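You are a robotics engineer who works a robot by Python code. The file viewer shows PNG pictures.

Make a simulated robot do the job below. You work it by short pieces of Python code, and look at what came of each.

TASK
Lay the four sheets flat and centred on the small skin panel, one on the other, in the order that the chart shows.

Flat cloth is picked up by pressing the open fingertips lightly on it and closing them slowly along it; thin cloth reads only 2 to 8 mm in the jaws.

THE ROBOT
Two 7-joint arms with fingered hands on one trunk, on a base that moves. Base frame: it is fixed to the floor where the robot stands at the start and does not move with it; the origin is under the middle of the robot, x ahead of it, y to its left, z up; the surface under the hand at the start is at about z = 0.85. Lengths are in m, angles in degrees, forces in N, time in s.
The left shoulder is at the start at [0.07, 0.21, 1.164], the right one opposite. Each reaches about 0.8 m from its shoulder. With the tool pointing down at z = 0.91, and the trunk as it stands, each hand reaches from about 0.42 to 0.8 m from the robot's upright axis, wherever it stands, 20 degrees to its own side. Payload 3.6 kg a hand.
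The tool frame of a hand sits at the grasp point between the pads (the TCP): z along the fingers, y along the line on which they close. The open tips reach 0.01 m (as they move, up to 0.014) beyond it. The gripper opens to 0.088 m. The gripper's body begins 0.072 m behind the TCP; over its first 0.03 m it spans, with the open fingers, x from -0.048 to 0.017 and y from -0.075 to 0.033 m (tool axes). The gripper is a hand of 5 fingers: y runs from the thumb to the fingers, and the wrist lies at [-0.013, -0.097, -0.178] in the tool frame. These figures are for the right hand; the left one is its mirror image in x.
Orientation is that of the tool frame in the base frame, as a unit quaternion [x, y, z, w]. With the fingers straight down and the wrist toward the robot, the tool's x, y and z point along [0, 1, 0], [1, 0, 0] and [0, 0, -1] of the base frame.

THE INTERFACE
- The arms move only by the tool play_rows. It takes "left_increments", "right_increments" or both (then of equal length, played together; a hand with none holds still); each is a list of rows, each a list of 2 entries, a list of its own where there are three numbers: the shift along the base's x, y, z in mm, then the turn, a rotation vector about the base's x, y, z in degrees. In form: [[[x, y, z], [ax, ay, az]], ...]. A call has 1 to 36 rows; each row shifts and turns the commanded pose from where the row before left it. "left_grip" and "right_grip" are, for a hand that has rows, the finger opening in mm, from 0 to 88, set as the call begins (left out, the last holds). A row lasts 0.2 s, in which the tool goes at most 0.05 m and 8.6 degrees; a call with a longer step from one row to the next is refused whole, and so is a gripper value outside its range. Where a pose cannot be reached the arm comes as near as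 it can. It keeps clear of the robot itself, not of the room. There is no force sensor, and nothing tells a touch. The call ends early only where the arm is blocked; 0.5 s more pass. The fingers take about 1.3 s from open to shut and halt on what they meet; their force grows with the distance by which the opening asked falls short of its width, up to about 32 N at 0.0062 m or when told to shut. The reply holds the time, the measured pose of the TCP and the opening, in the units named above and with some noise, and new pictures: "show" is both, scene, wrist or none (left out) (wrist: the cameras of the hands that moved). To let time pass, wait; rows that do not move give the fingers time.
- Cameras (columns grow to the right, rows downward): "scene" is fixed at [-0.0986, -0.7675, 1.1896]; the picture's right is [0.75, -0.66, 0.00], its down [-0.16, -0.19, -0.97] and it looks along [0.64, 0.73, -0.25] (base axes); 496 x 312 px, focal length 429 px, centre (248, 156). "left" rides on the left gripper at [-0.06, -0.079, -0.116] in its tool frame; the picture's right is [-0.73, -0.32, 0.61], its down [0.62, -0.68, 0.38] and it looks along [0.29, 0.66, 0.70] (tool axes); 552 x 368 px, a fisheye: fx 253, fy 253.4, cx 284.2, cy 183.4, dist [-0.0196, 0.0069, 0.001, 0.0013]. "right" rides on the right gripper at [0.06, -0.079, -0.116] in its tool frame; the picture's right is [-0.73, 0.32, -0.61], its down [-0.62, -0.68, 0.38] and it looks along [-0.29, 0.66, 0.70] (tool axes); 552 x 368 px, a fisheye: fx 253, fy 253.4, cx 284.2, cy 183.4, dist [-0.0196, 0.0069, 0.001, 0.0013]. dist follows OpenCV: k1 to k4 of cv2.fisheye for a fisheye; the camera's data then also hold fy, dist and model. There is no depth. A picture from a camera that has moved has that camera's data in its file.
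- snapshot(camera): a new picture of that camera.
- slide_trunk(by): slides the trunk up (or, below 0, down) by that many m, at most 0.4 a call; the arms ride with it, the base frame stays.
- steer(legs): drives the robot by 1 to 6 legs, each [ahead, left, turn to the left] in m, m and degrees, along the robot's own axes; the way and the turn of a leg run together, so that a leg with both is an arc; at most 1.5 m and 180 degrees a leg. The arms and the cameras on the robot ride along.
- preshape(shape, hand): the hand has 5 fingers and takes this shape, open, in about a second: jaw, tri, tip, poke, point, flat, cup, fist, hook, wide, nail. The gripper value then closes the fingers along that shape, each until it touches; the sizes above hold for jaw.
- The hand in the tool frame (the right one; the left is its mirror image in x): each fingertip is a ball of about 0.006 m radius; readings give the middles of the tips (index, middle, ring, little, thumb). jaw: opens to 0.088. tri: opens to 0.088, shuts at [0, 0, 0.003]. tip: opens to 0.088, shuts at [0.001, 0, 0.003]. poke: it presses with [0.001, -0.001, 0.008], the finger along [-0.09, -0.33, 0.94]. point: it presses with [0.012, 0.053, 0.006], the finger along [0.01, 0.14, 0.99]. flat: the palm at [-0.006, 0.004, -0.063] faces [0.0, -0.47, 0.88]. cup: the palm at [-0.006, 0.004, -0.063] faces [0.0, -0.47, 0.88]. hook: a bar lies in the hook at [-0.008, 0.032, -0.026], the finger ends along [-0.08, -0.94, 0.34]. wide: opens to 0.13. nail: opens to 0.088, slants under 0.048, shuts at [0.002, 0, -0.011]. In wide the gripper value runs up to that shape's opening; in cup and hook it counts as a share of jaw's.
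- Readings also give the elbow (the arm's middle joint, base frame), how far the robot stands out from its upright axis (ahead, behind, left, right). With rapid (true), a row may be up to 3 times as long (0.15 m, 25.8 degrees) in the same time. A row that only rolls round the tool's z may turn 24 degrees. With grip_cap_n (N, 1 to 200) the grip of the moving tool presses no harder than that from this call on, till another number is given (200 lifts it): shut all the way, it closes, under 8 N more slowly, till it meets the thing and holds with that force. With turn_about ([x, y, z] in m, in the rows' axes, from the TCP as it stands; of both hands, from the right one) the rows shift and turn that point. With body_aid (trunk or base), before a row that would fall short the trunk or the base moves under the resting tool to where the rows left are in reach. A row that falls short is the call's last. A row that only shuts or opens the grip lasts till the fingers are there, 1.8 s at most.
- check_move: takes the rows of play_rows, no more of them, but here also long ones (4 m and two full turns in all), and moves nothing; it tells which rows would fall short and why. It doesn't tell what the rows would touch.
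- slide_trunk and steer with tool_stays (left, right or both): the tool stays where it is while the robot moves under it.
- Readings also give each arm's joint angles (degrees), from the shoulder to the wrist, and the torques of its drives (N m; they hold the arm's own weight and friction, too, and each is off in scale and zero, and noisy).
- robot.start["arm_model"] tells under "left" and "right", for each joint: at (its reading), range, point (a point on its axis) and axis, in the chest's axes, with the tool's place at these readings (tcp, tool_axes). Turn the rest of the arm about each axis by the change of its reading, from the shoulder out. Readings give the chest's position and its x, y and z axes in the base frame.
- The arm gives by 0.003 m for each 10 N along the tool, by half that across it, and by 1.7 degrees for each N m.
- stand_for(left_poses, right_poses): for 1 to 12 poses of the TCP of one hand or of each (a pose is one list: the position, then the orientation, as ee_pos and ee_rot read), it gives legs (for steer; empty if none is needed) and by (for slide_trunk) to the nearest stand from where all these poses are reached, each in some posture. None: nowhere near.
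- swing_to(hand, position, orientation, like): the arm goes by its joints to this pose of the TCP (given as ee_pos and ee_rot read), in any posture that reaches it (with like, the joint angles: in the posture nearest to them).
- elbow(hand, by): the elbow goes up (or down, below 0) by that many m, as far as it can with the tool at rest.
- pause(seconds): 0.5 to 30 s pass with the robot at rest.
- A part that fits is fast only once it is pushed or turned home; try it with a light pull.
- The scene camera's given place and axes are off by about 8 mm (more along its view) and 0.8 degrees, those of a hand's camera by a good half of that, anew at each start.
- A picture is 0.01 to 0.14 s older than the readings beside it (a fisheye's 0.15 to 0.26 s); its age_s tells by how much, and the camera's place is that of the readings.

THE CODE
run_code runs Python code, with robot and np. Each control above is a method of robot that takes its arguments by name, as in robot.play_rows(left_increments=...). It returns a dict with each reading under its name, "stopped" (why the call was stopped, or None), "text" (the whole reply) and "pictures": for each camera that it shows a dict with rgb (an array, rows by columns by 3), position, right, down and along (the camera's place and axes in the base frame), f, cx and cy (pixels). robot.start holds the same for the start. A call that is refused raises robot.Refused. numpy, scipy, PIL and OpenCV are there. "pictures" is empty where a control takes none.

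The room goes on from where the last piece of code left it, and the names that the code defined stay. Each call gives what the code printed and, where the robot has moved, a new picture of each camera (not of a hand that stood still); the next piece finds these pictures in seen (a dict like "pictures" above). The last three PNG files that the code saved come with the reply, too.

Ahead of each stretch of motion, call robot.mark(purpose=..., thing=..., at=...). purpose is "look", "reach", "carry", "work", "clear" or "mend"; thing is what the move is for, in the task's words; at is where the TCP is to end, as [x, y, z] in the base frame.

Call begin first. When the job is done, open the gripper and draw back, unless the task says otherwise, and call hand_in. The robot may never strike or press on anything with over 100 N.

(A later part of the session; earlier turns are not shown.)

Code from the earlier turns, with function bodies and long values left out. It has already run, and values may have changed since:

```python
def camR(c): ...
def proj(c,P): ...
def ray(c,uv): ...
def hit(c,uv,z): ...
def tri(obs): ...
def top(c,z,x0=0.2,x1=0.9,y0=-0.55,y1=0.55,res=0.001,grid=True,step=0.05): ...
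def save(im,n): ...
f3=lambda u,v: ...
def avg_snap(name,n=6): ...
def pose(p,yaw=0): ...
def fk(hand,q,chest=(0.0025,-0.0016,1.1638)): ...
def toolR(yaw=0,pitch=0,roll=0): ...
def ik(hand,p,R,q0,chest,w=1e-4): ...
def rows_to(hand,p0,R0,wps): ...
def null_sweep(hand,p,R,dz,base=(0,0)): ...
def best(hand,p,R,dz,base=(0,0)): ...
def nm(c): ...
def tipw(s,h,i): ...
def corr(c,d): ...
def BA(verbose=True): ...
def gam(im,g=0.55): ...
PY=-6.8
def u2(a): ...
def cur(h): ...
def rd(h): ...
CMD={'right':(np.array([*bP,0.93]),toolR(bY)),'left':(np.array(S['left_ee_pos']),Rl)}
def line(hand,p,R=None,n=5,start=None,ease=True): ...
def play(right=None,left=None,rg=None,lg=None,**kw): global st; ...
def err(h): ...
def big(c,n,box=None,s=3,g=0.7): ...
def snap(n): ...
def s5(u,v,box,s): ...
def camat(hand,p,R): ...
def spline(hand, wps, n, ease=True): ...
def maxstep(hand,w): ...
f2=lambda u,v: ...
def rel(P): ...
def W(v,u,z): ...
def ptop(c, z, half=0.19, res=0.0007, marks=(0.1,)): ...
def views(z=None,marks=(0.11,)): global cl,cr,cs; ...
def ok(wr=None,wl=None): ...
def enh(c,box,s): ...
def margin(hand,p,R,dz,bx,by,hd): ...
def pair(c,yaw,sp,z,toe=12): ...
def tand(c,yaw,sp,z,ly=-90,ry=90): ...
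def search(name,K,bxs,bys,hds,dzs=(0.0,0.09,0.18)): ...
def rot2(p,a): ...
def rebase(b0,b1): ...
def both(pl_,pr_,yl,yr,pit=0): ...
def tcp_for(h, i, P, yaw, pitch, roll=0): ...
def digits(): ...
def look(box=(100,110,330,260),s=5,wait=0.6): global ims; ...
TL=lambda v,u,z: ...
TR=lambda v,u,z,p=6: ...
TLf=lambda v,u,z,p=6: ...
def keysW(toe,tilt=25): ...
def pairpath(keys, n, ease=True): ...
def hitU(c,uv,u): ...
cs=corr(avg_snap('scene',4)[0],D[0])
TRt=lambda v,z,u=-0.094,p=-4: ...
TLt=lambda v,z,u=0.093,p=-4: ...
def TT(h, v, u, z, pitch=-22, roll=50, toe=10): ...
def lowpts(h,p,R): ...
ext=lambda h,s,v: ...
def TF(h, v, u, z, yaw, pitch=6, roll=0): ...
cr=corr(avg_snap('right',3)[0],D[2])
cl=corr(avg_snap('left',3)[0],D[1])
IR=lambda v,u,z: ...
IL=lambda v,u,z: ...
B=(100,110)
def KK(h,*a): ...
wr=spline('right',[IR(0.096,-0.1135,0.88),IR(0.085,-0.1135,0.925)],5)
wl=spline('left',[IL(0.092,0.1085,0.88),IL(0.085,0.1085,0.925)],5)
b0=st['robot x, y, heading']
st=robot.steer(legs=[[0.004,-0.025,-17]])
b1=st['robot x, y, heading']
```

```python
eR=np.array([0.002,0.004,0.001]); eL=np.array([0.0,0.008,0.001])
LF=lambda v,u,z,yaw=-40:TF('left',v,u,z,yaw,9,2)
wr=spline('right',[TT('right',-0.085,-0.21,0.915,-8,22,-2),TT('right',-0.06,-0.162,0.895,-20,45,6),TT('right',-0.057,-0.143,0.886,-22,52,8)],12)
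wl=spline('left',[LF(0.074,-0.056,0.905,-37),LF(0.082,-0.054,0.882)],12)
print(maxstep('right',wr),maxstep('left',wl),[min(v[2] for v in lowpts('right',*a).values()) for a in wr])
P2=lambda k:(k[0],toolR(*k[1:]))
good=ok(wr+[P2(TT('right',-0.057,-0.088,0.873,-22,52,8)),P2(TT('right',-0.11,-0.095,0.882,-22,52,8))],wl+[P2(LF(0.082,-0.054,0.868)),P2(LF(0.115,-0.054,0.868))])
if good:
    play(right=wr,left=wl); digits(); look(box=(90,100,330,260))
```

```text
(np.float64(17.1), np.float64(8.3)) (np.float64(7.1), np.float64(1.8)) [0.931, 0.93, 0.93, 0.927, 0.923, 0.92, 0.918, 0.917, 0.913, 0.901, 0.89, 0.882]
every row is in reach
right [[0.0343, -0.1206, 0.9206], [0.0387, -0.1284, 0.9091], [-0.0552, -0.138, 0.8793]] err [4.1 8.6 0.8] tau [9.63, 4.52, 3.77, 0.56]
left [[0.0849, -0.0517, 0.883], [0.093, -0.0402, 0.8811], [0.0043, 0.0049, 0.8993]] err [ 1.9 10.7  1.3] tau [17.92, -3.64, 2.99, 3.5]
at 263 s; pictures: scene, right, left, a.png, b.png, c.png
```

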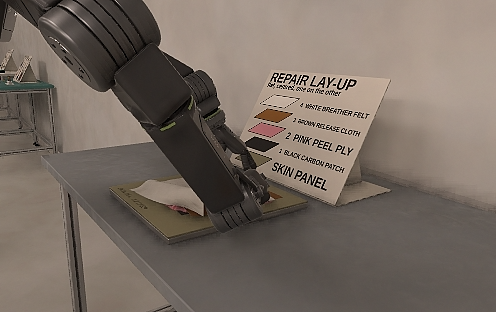

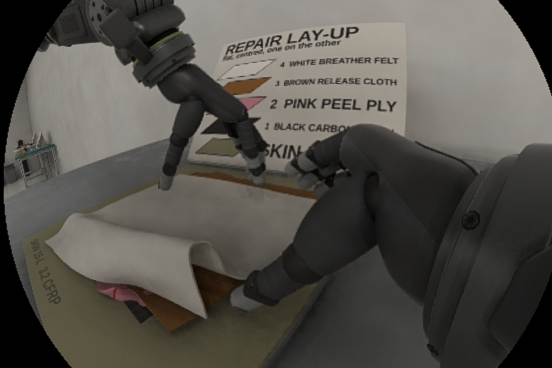

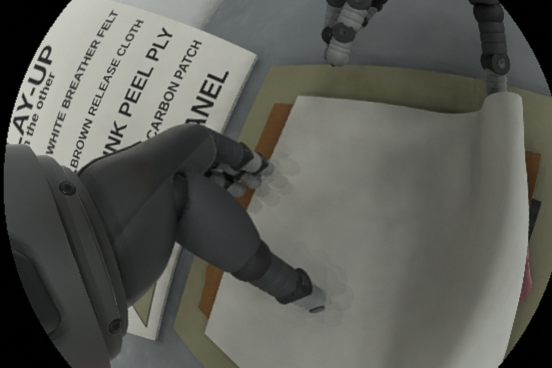

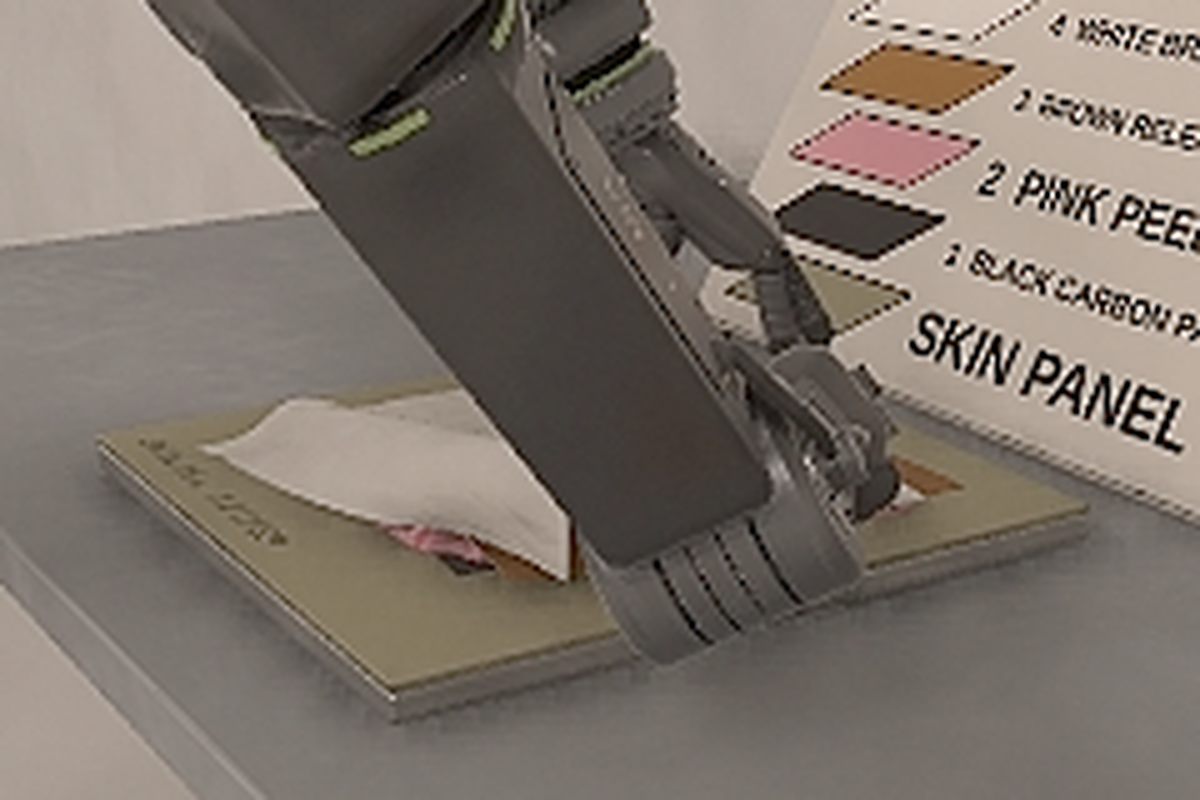

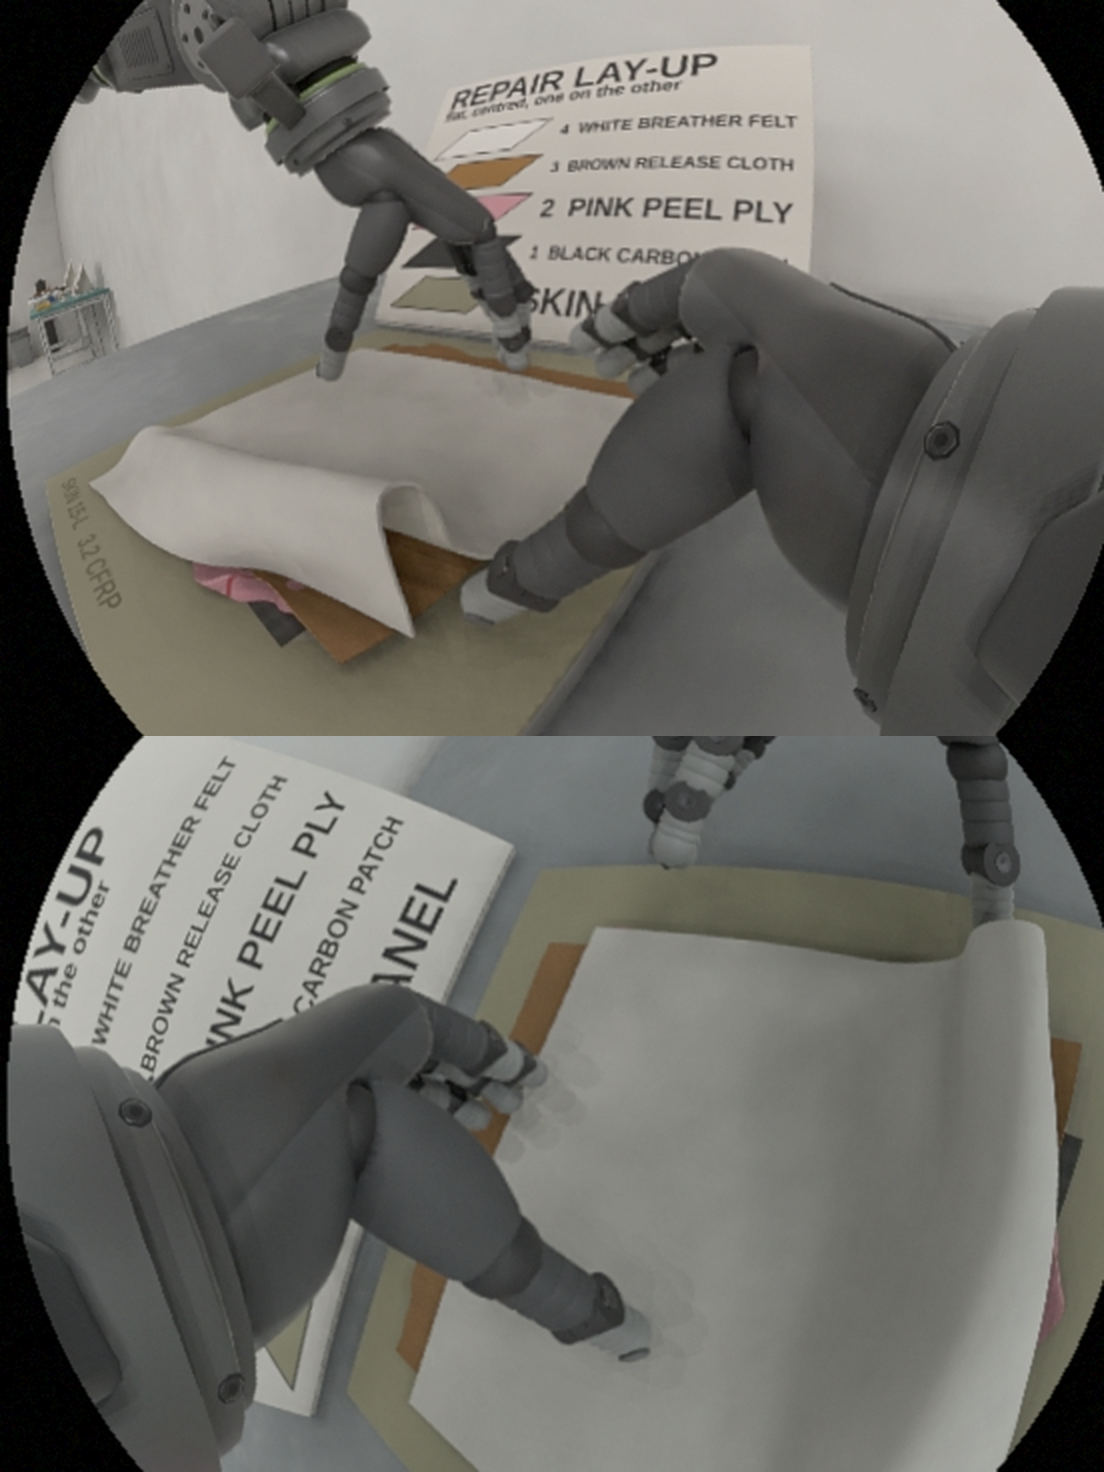

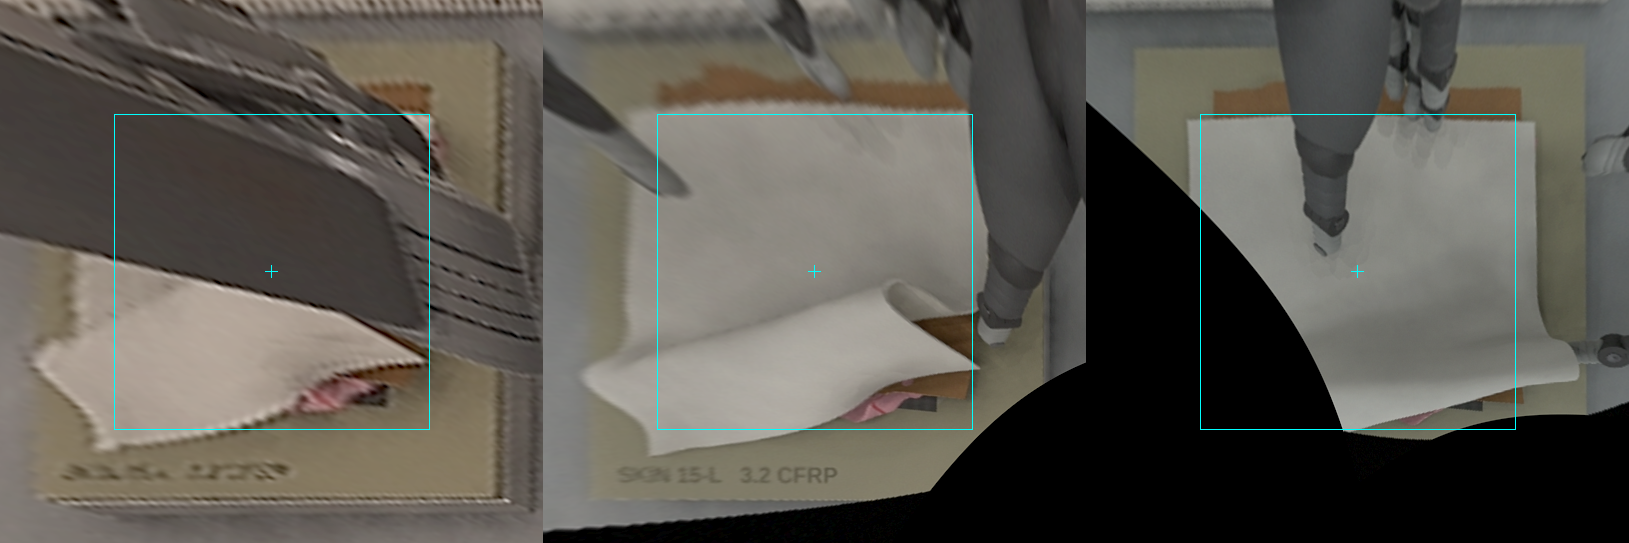

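```python
import inspect
print(eR,eL)
print(CMD)
look()
digits()
```

```text
[0.002 0.004 0.001] [0.    0.008 0.001]
{'right': (array([ 0.39420949, -0.16653502,  0.90430116]), array([[-0.30802272,  0.92698051,  0.21407741],
       [ 0.60934437,  0.01941747,  0.7926679 ],
       [ 0.73063085,  0.37460659, -0.57083138]])), 'left': (array([ 0.46537253, -0.06486939,  0.89718551]), array([[ 0.64657825,  0.75661316, -0.09732979],
       [ 0.7620685 , -0.63487383,  0.12722745],
       [ 0.03446983, -0.15643447, -0.98708667]]))}
right [[0.0343, -0.1206, 0.9206], [0.0387, -0.1284, 0.9091], [-0.0552, -0.138, 0.8793]] err [4.1 8.6 0.8] tau [9.63, 4.52, 3.77, 0.56]
left [[0.0849, -0.0517, 0.883], [0.093, -0.0402, 0.8811], [0.0043, 0.0049, 0.8993]] err [ 1.9 10.7  1.3] tau [17.92, -3.64, 2.99, 3.5]
at 265 s; pictures: a.png, b.png, c.png
```

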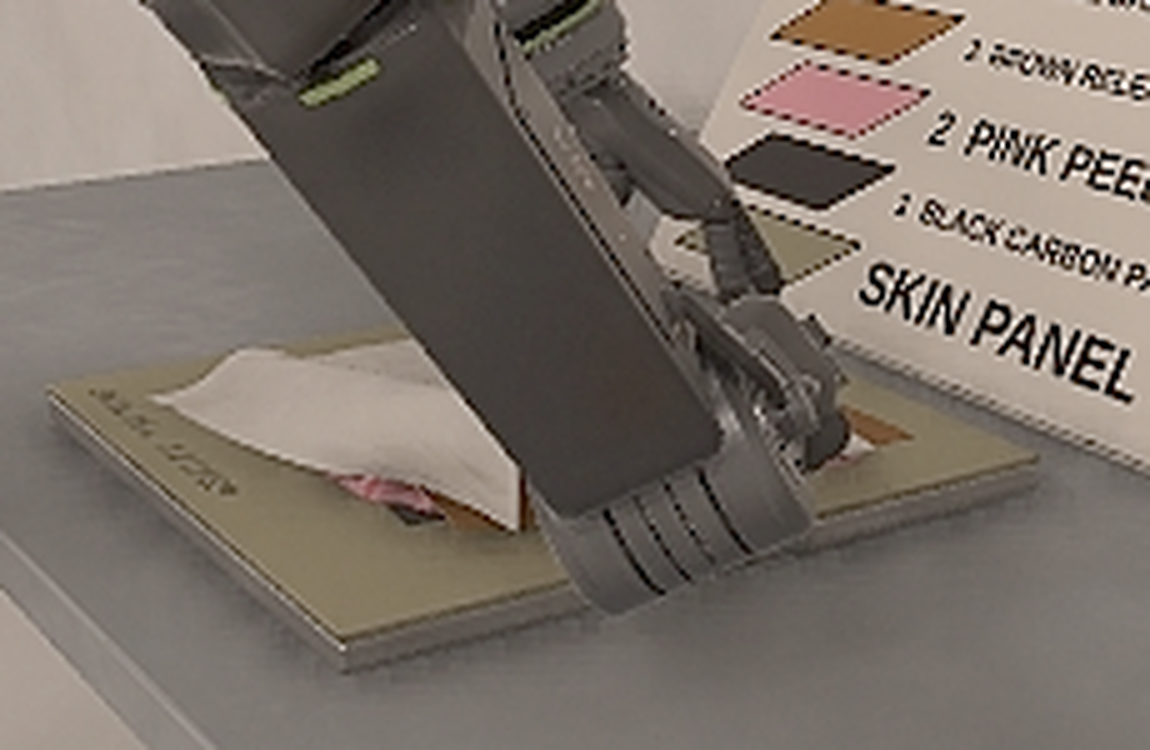

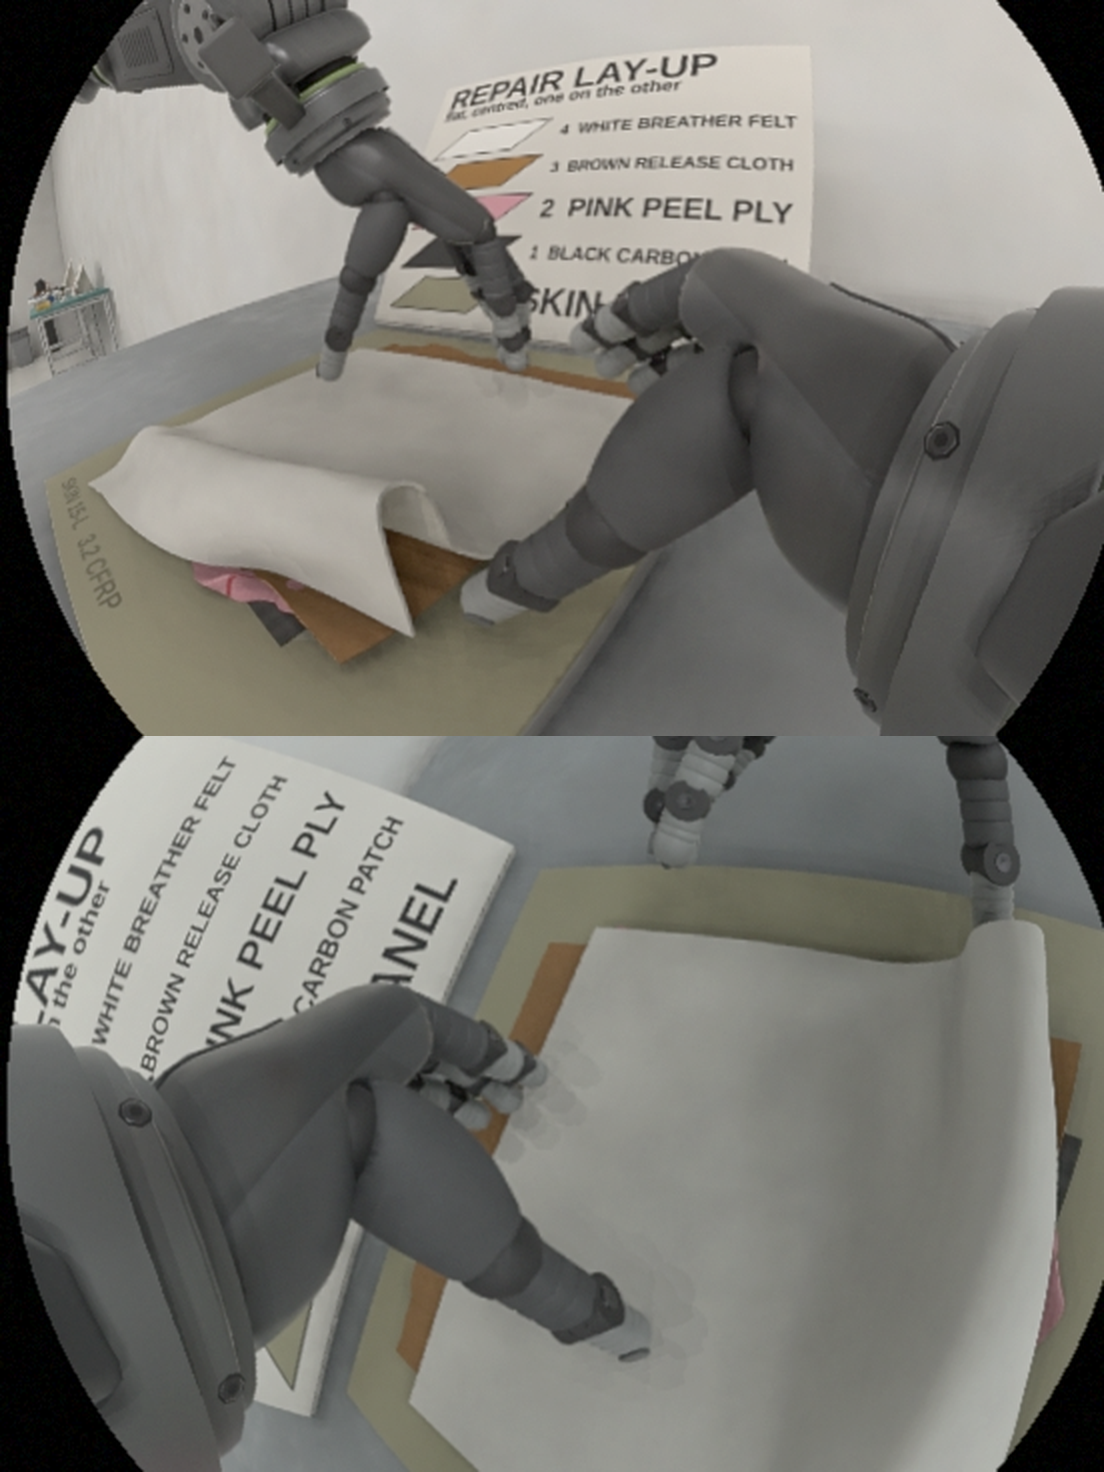

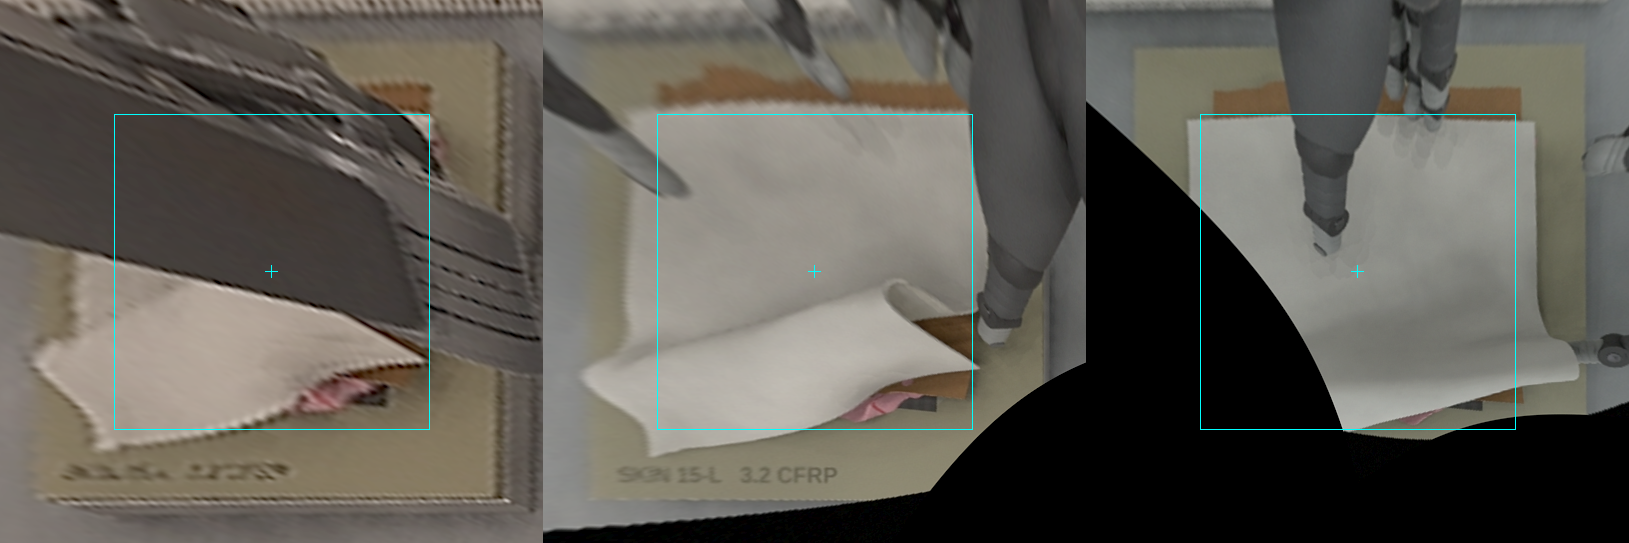

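```python
eR=np.array([0.0041,0.0086,0.0008]); eL=np.array([0.0019,0.0107,0.0013])
k1=TT('right',-0.056,-0.112,0.882,-22,52,8)
k2=TT('right',-0.056,-0.090,0.880,-22,52,8)
k3=TT('right',-0.056,-0.087,0.8765,-22,52,8)
wr=spline('right',[k1,k2,k3],9)
wl=spline('left',[LF(0.080,-0.052,0.875)],9)
print(lowpts('right',*P2(k3)))
if ok(wr,wl):
    robot.mark(purpose='mend',thing='white breather felt',at=[float(x) for x in k3[0]])
    play(right=wr,left=wl)
    look(); digits()
```

```text
{'ring': [0.041, -0.097, 0.897], 'little': [0.042, -0.118, 0.896], 'index': [0.03, -0.08, 0.916], 'side': [0.052, -0.135, 0.898], 'body1': [-0.072, -0.186, 0.873], 'body2': [0.027, -0.172, 0.913], 'wrist': [-0.118, -0.255, 0.951]}
every row is in reach
right [[0.0347, -0.0682, 0.9109], [0.0391, -0.076, 0.8993], [-0.0548, -0.0858, 0.8697]] err [5.2 9.6 0.4] tau [9.3, 3.83, 3.52, 1.11]
left [[0.081, -0.052, 0.8756], [0.0891, -0.0404, 0.8737], [0.0004, 0.0047, 0.8919]] err [ 1.7 11.3  1.2] tau [16.7, -3.7, 2.91, 3.68]
at 270 s; pictures: scene, right, left, a.png, b.png, c.png
```

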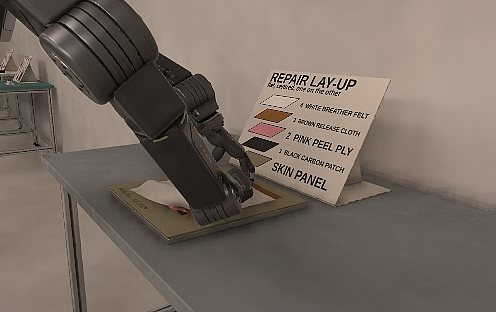

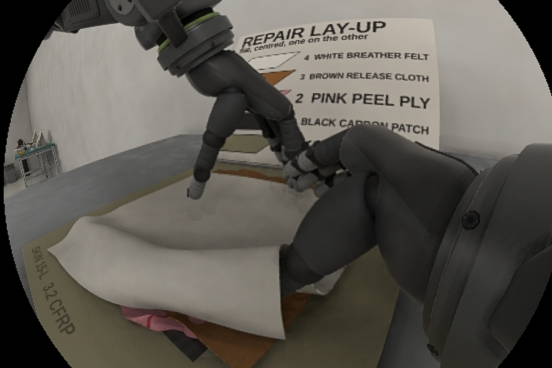

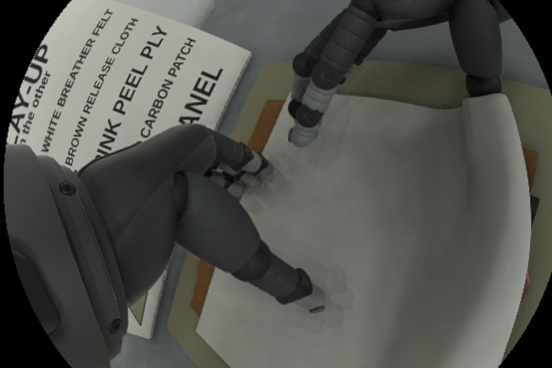

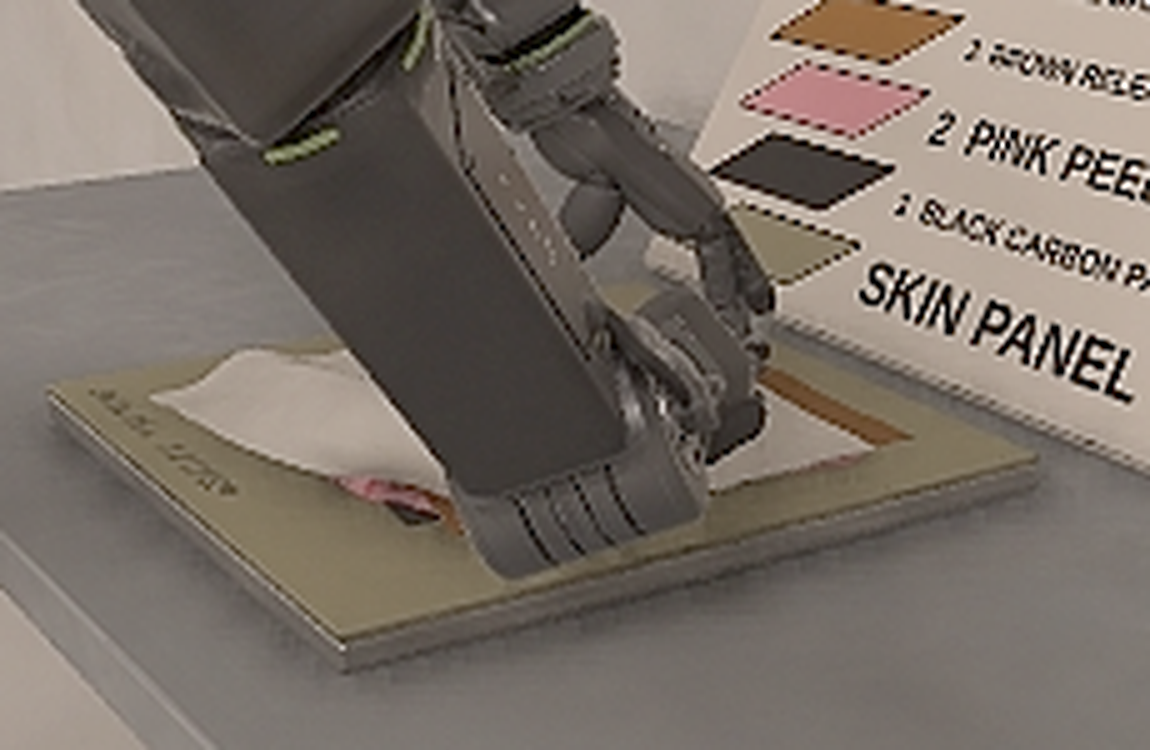

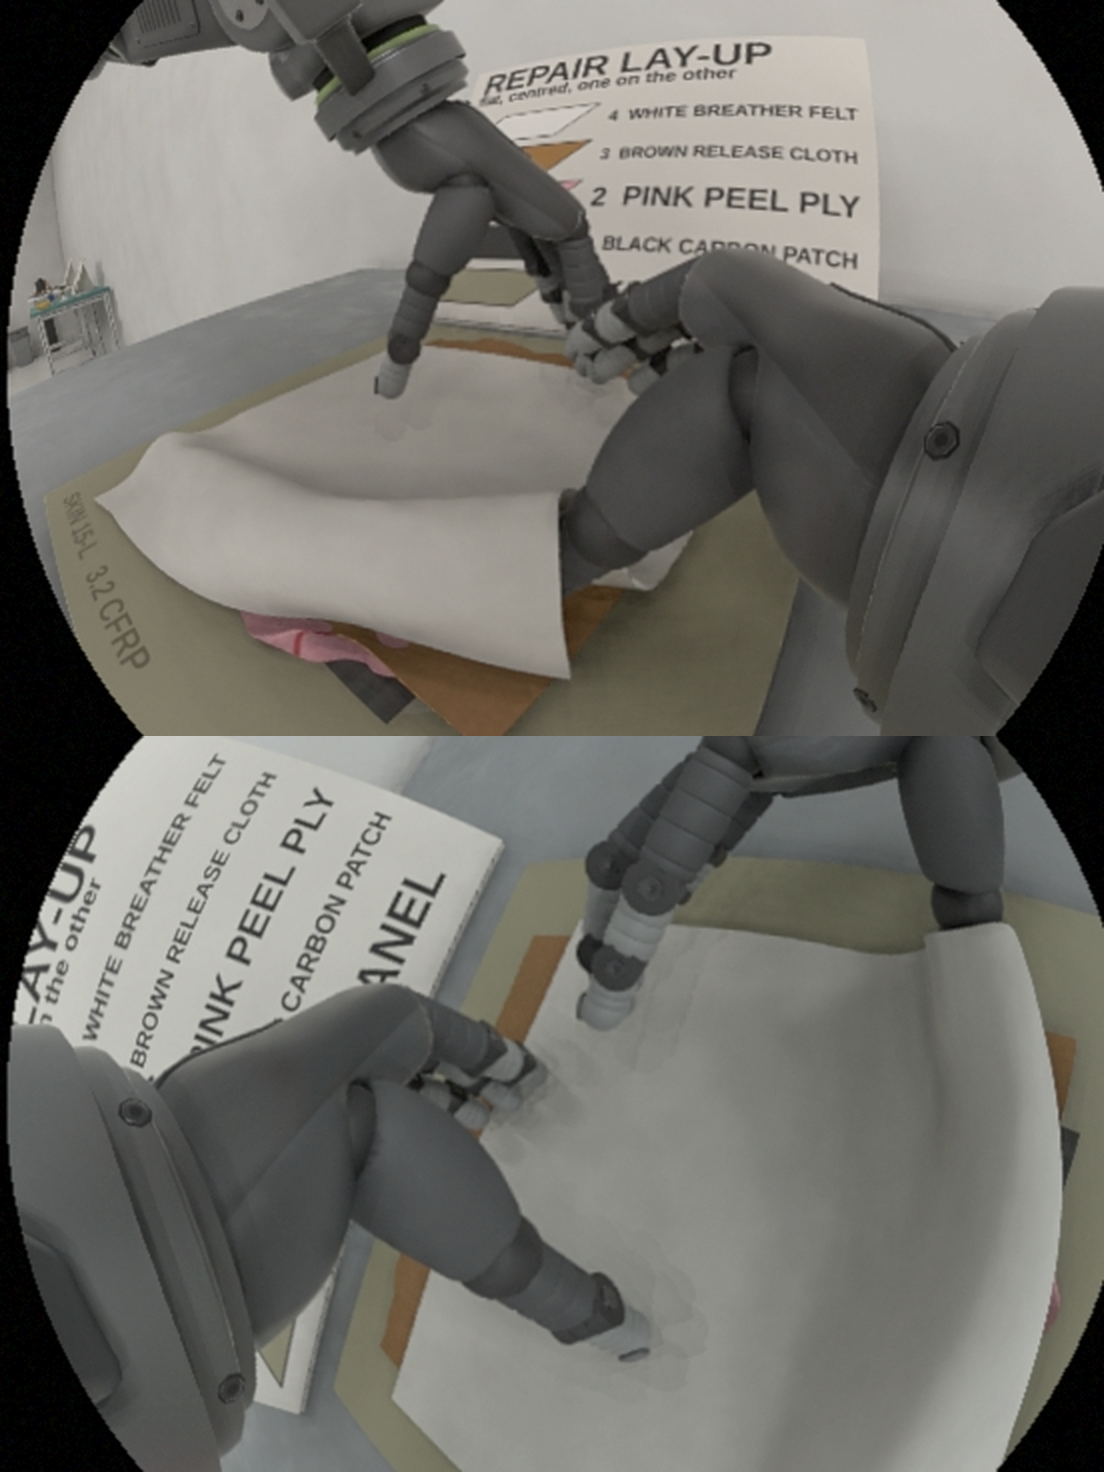

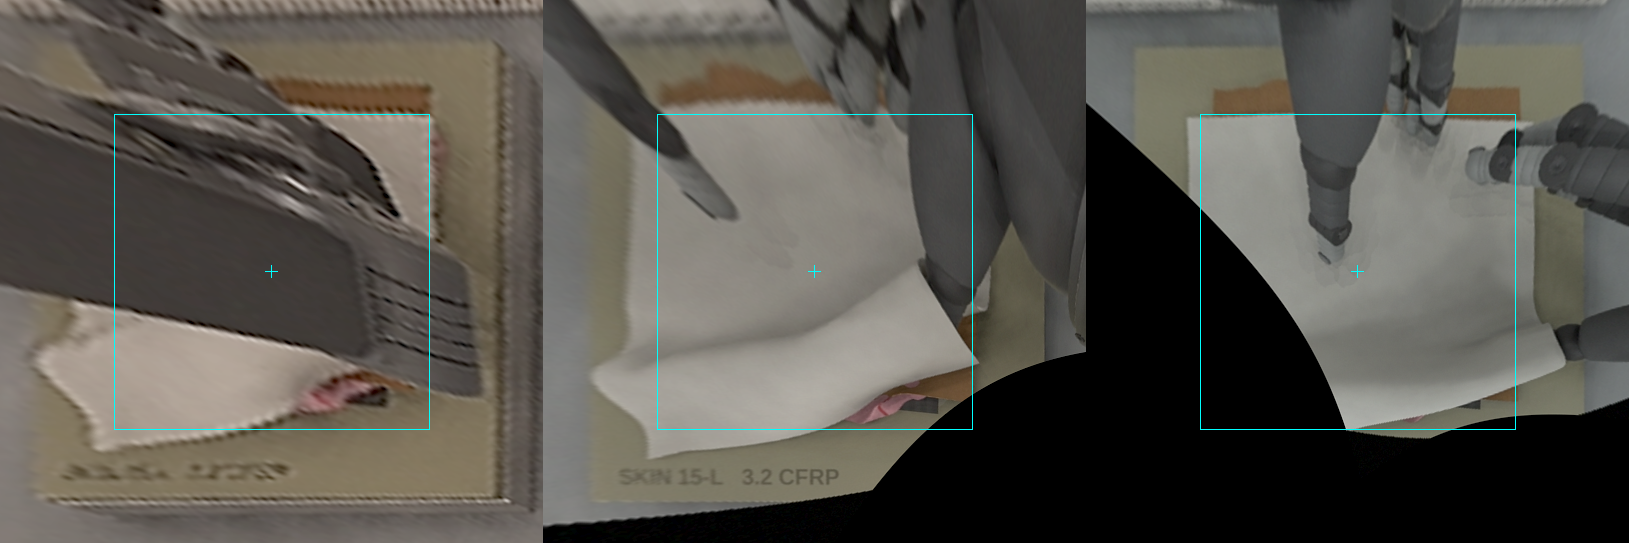

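```python
ka=TT('right',-0.056,-0.087,0.8715,-22,52,8)
wr=spline('right',[ka],3)
wl=spline('left',[LF(0.080,-0.052,0.8700)],4)
robot.mark(purpose='mend',thing='white breather felt',at=[float(x) for x in LF(0.111,-0.052,0.870)[0]])
play(right=wr,left=wl)
digits()
wl=spline('left',[LF(0.095,-0.052,0.8700)],6)
play(left=wl)
look(); digits()
```

```text
right [[0.0348, -0.0692, 0.9064], [0.0392, -0.077, 0.8949], [-0.055, -0.0849, 0.8671]] err [5.1 8.7 1.2] tau [8.09, 4.71, 2.76, 0.81]
left [[0.0801, -0.0516, 0.8719], [0.0873, -0.0389, 0.8709], [-0.0004, 0.0051, 0.888]] err [ 0.9 11.8  2.4] tau [16.27, -2.79, 2.69, 3.15]
right [[0.0337, -0.0696, 0.9082], [0.038, -0.0773, 0.8967], [-0.0562, -0.0866, 0.8674]] err [3.9 8.7 3. ] tau [7.85, 5.49, 1.43, 0.07]
left [[0.0957, -0.0503, 0.8712], [0.1034, -0.0386, 0.8707], [0.0151, 0.0063, 0.8875]] err [ 1.6 13.   1.8] tau [16.84, -3.93, 2.88, 3.22]
at 273 s; pictures: scene, right, left, a.png, b.png, c.png
```

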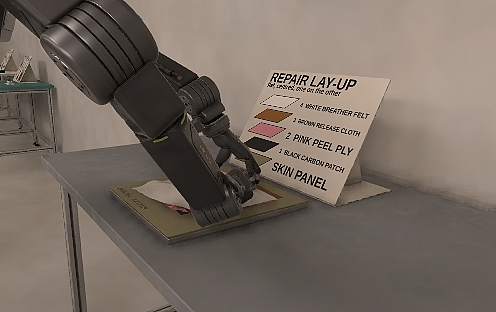

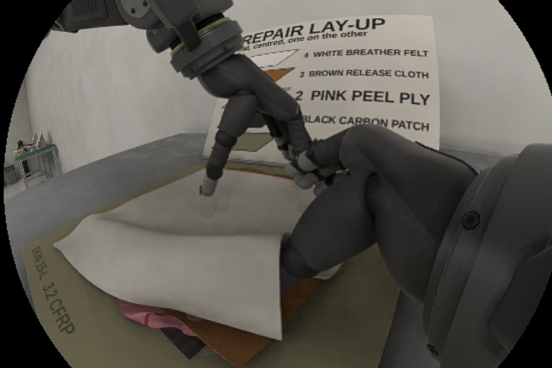

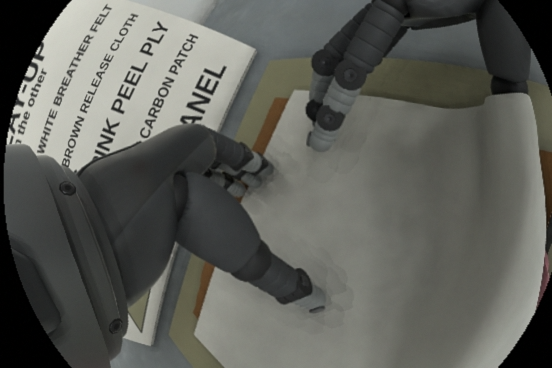

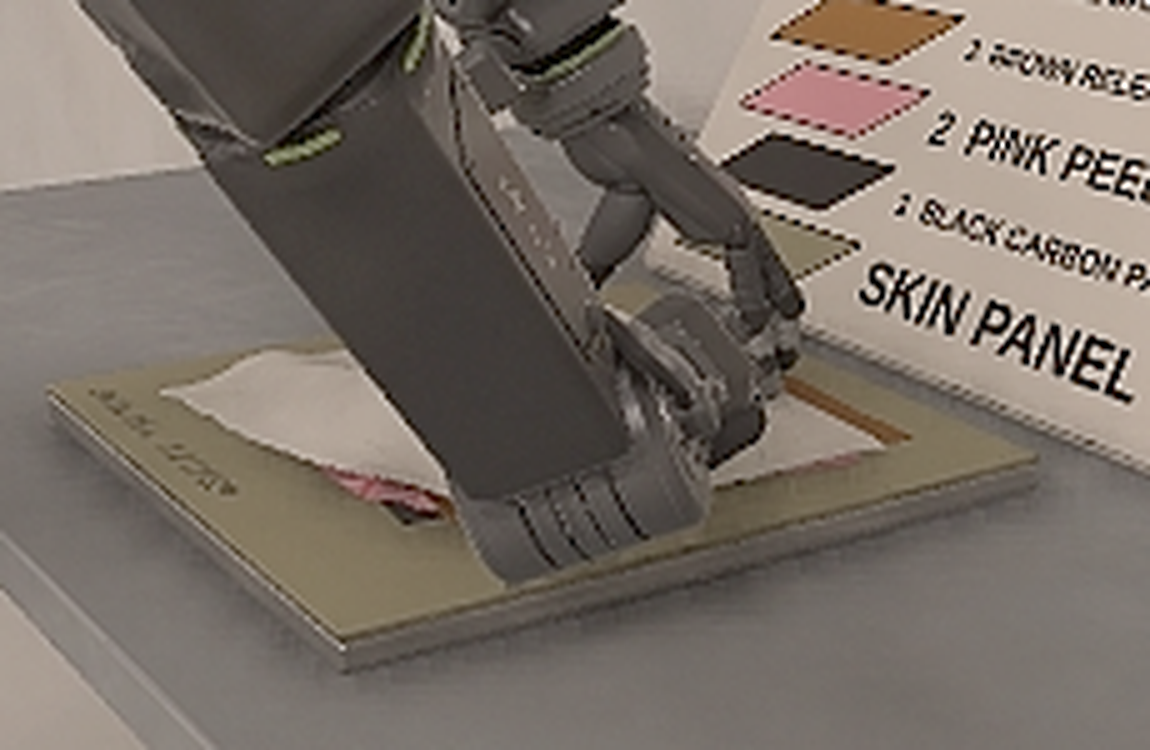

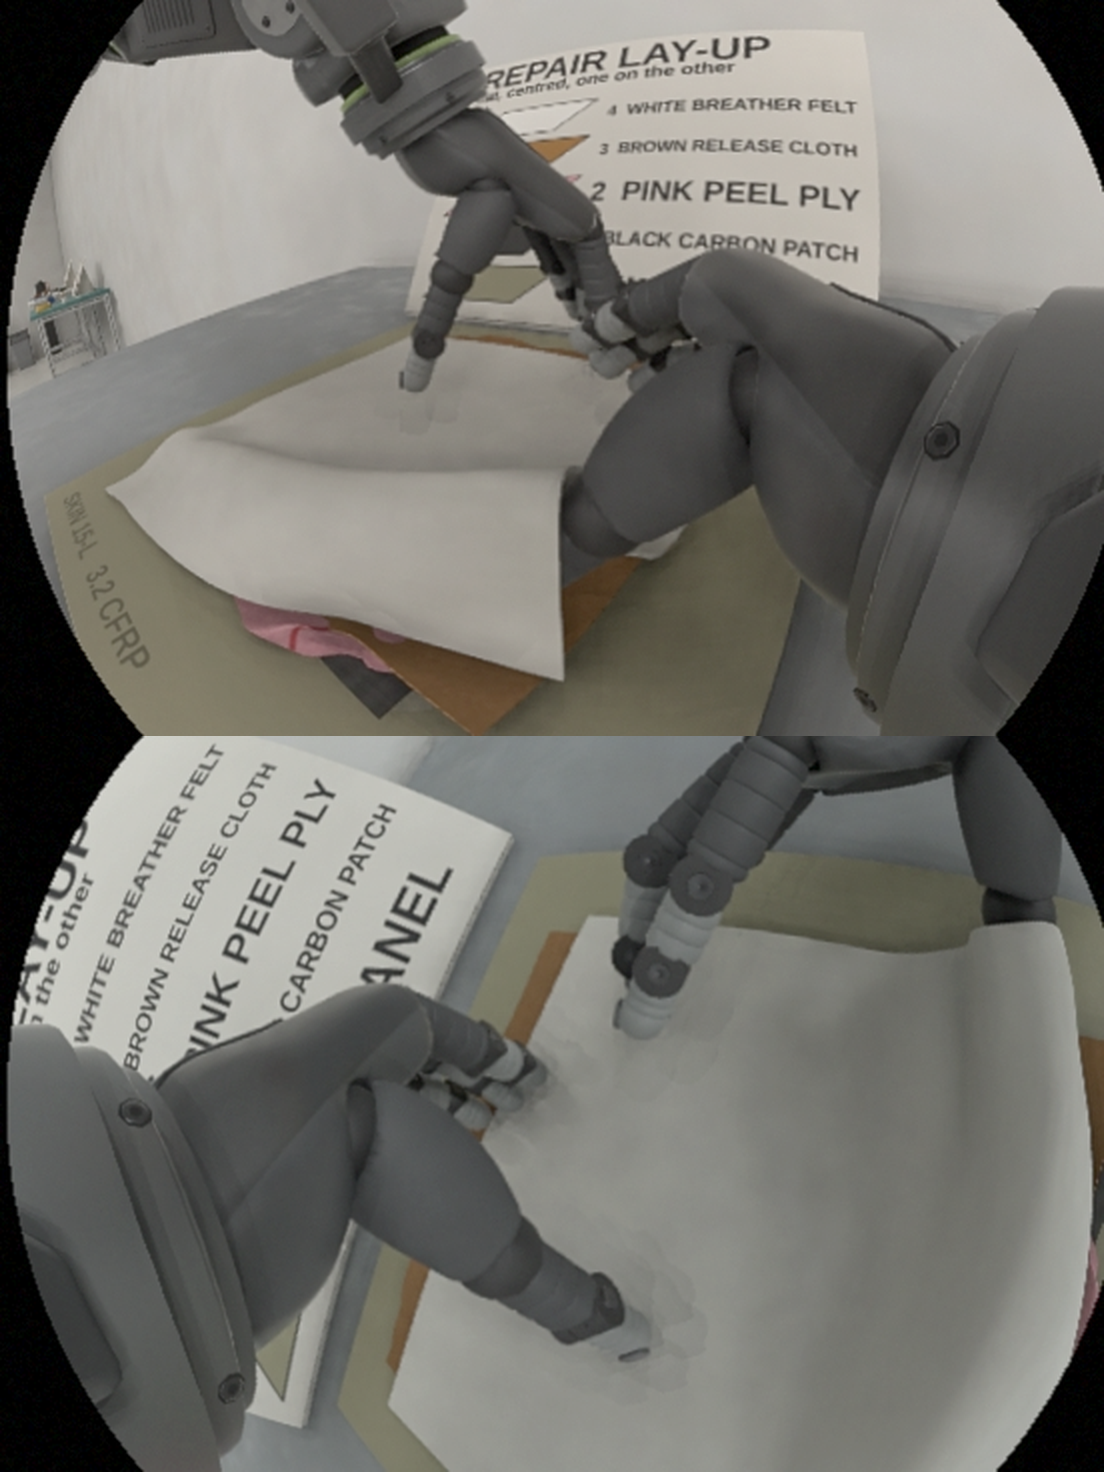

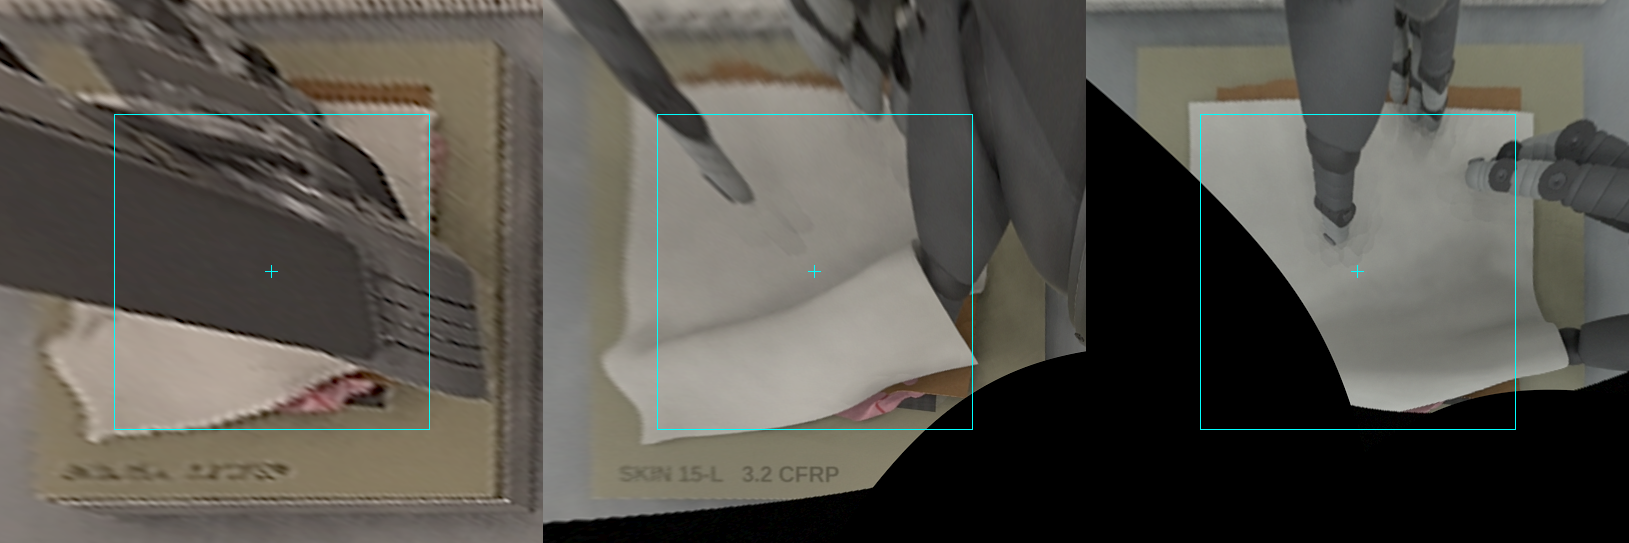

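```python
wl=spline('left',[LF(0.099,-0.0515,0.8694),LF(0.116,-0.048,0.8692)],8)
if ok(None,wl):
    play(left=wl)
    look(); digits()
```

```text
every row is in reach
right [[0.0337, -0.0692, 0.9084], [0.038, -0.077, 0.8968], [-0.0561, -0.0868, 0.8676]] err [3.9 9.  3.4] tau [7.58, 5.56, 1.67, -0.47]
left [[0.1173, -0.0489, 0.8701], [0.126, -0.036, 0.8691], [0.0367, 0.0078, 0.8864]] err [ 1.9 10.4  1.5] tau [17.35, -2.72, 2.8, 3.26]
at 275 s; pictures: scene, left, a.png, b.png, c.png
```

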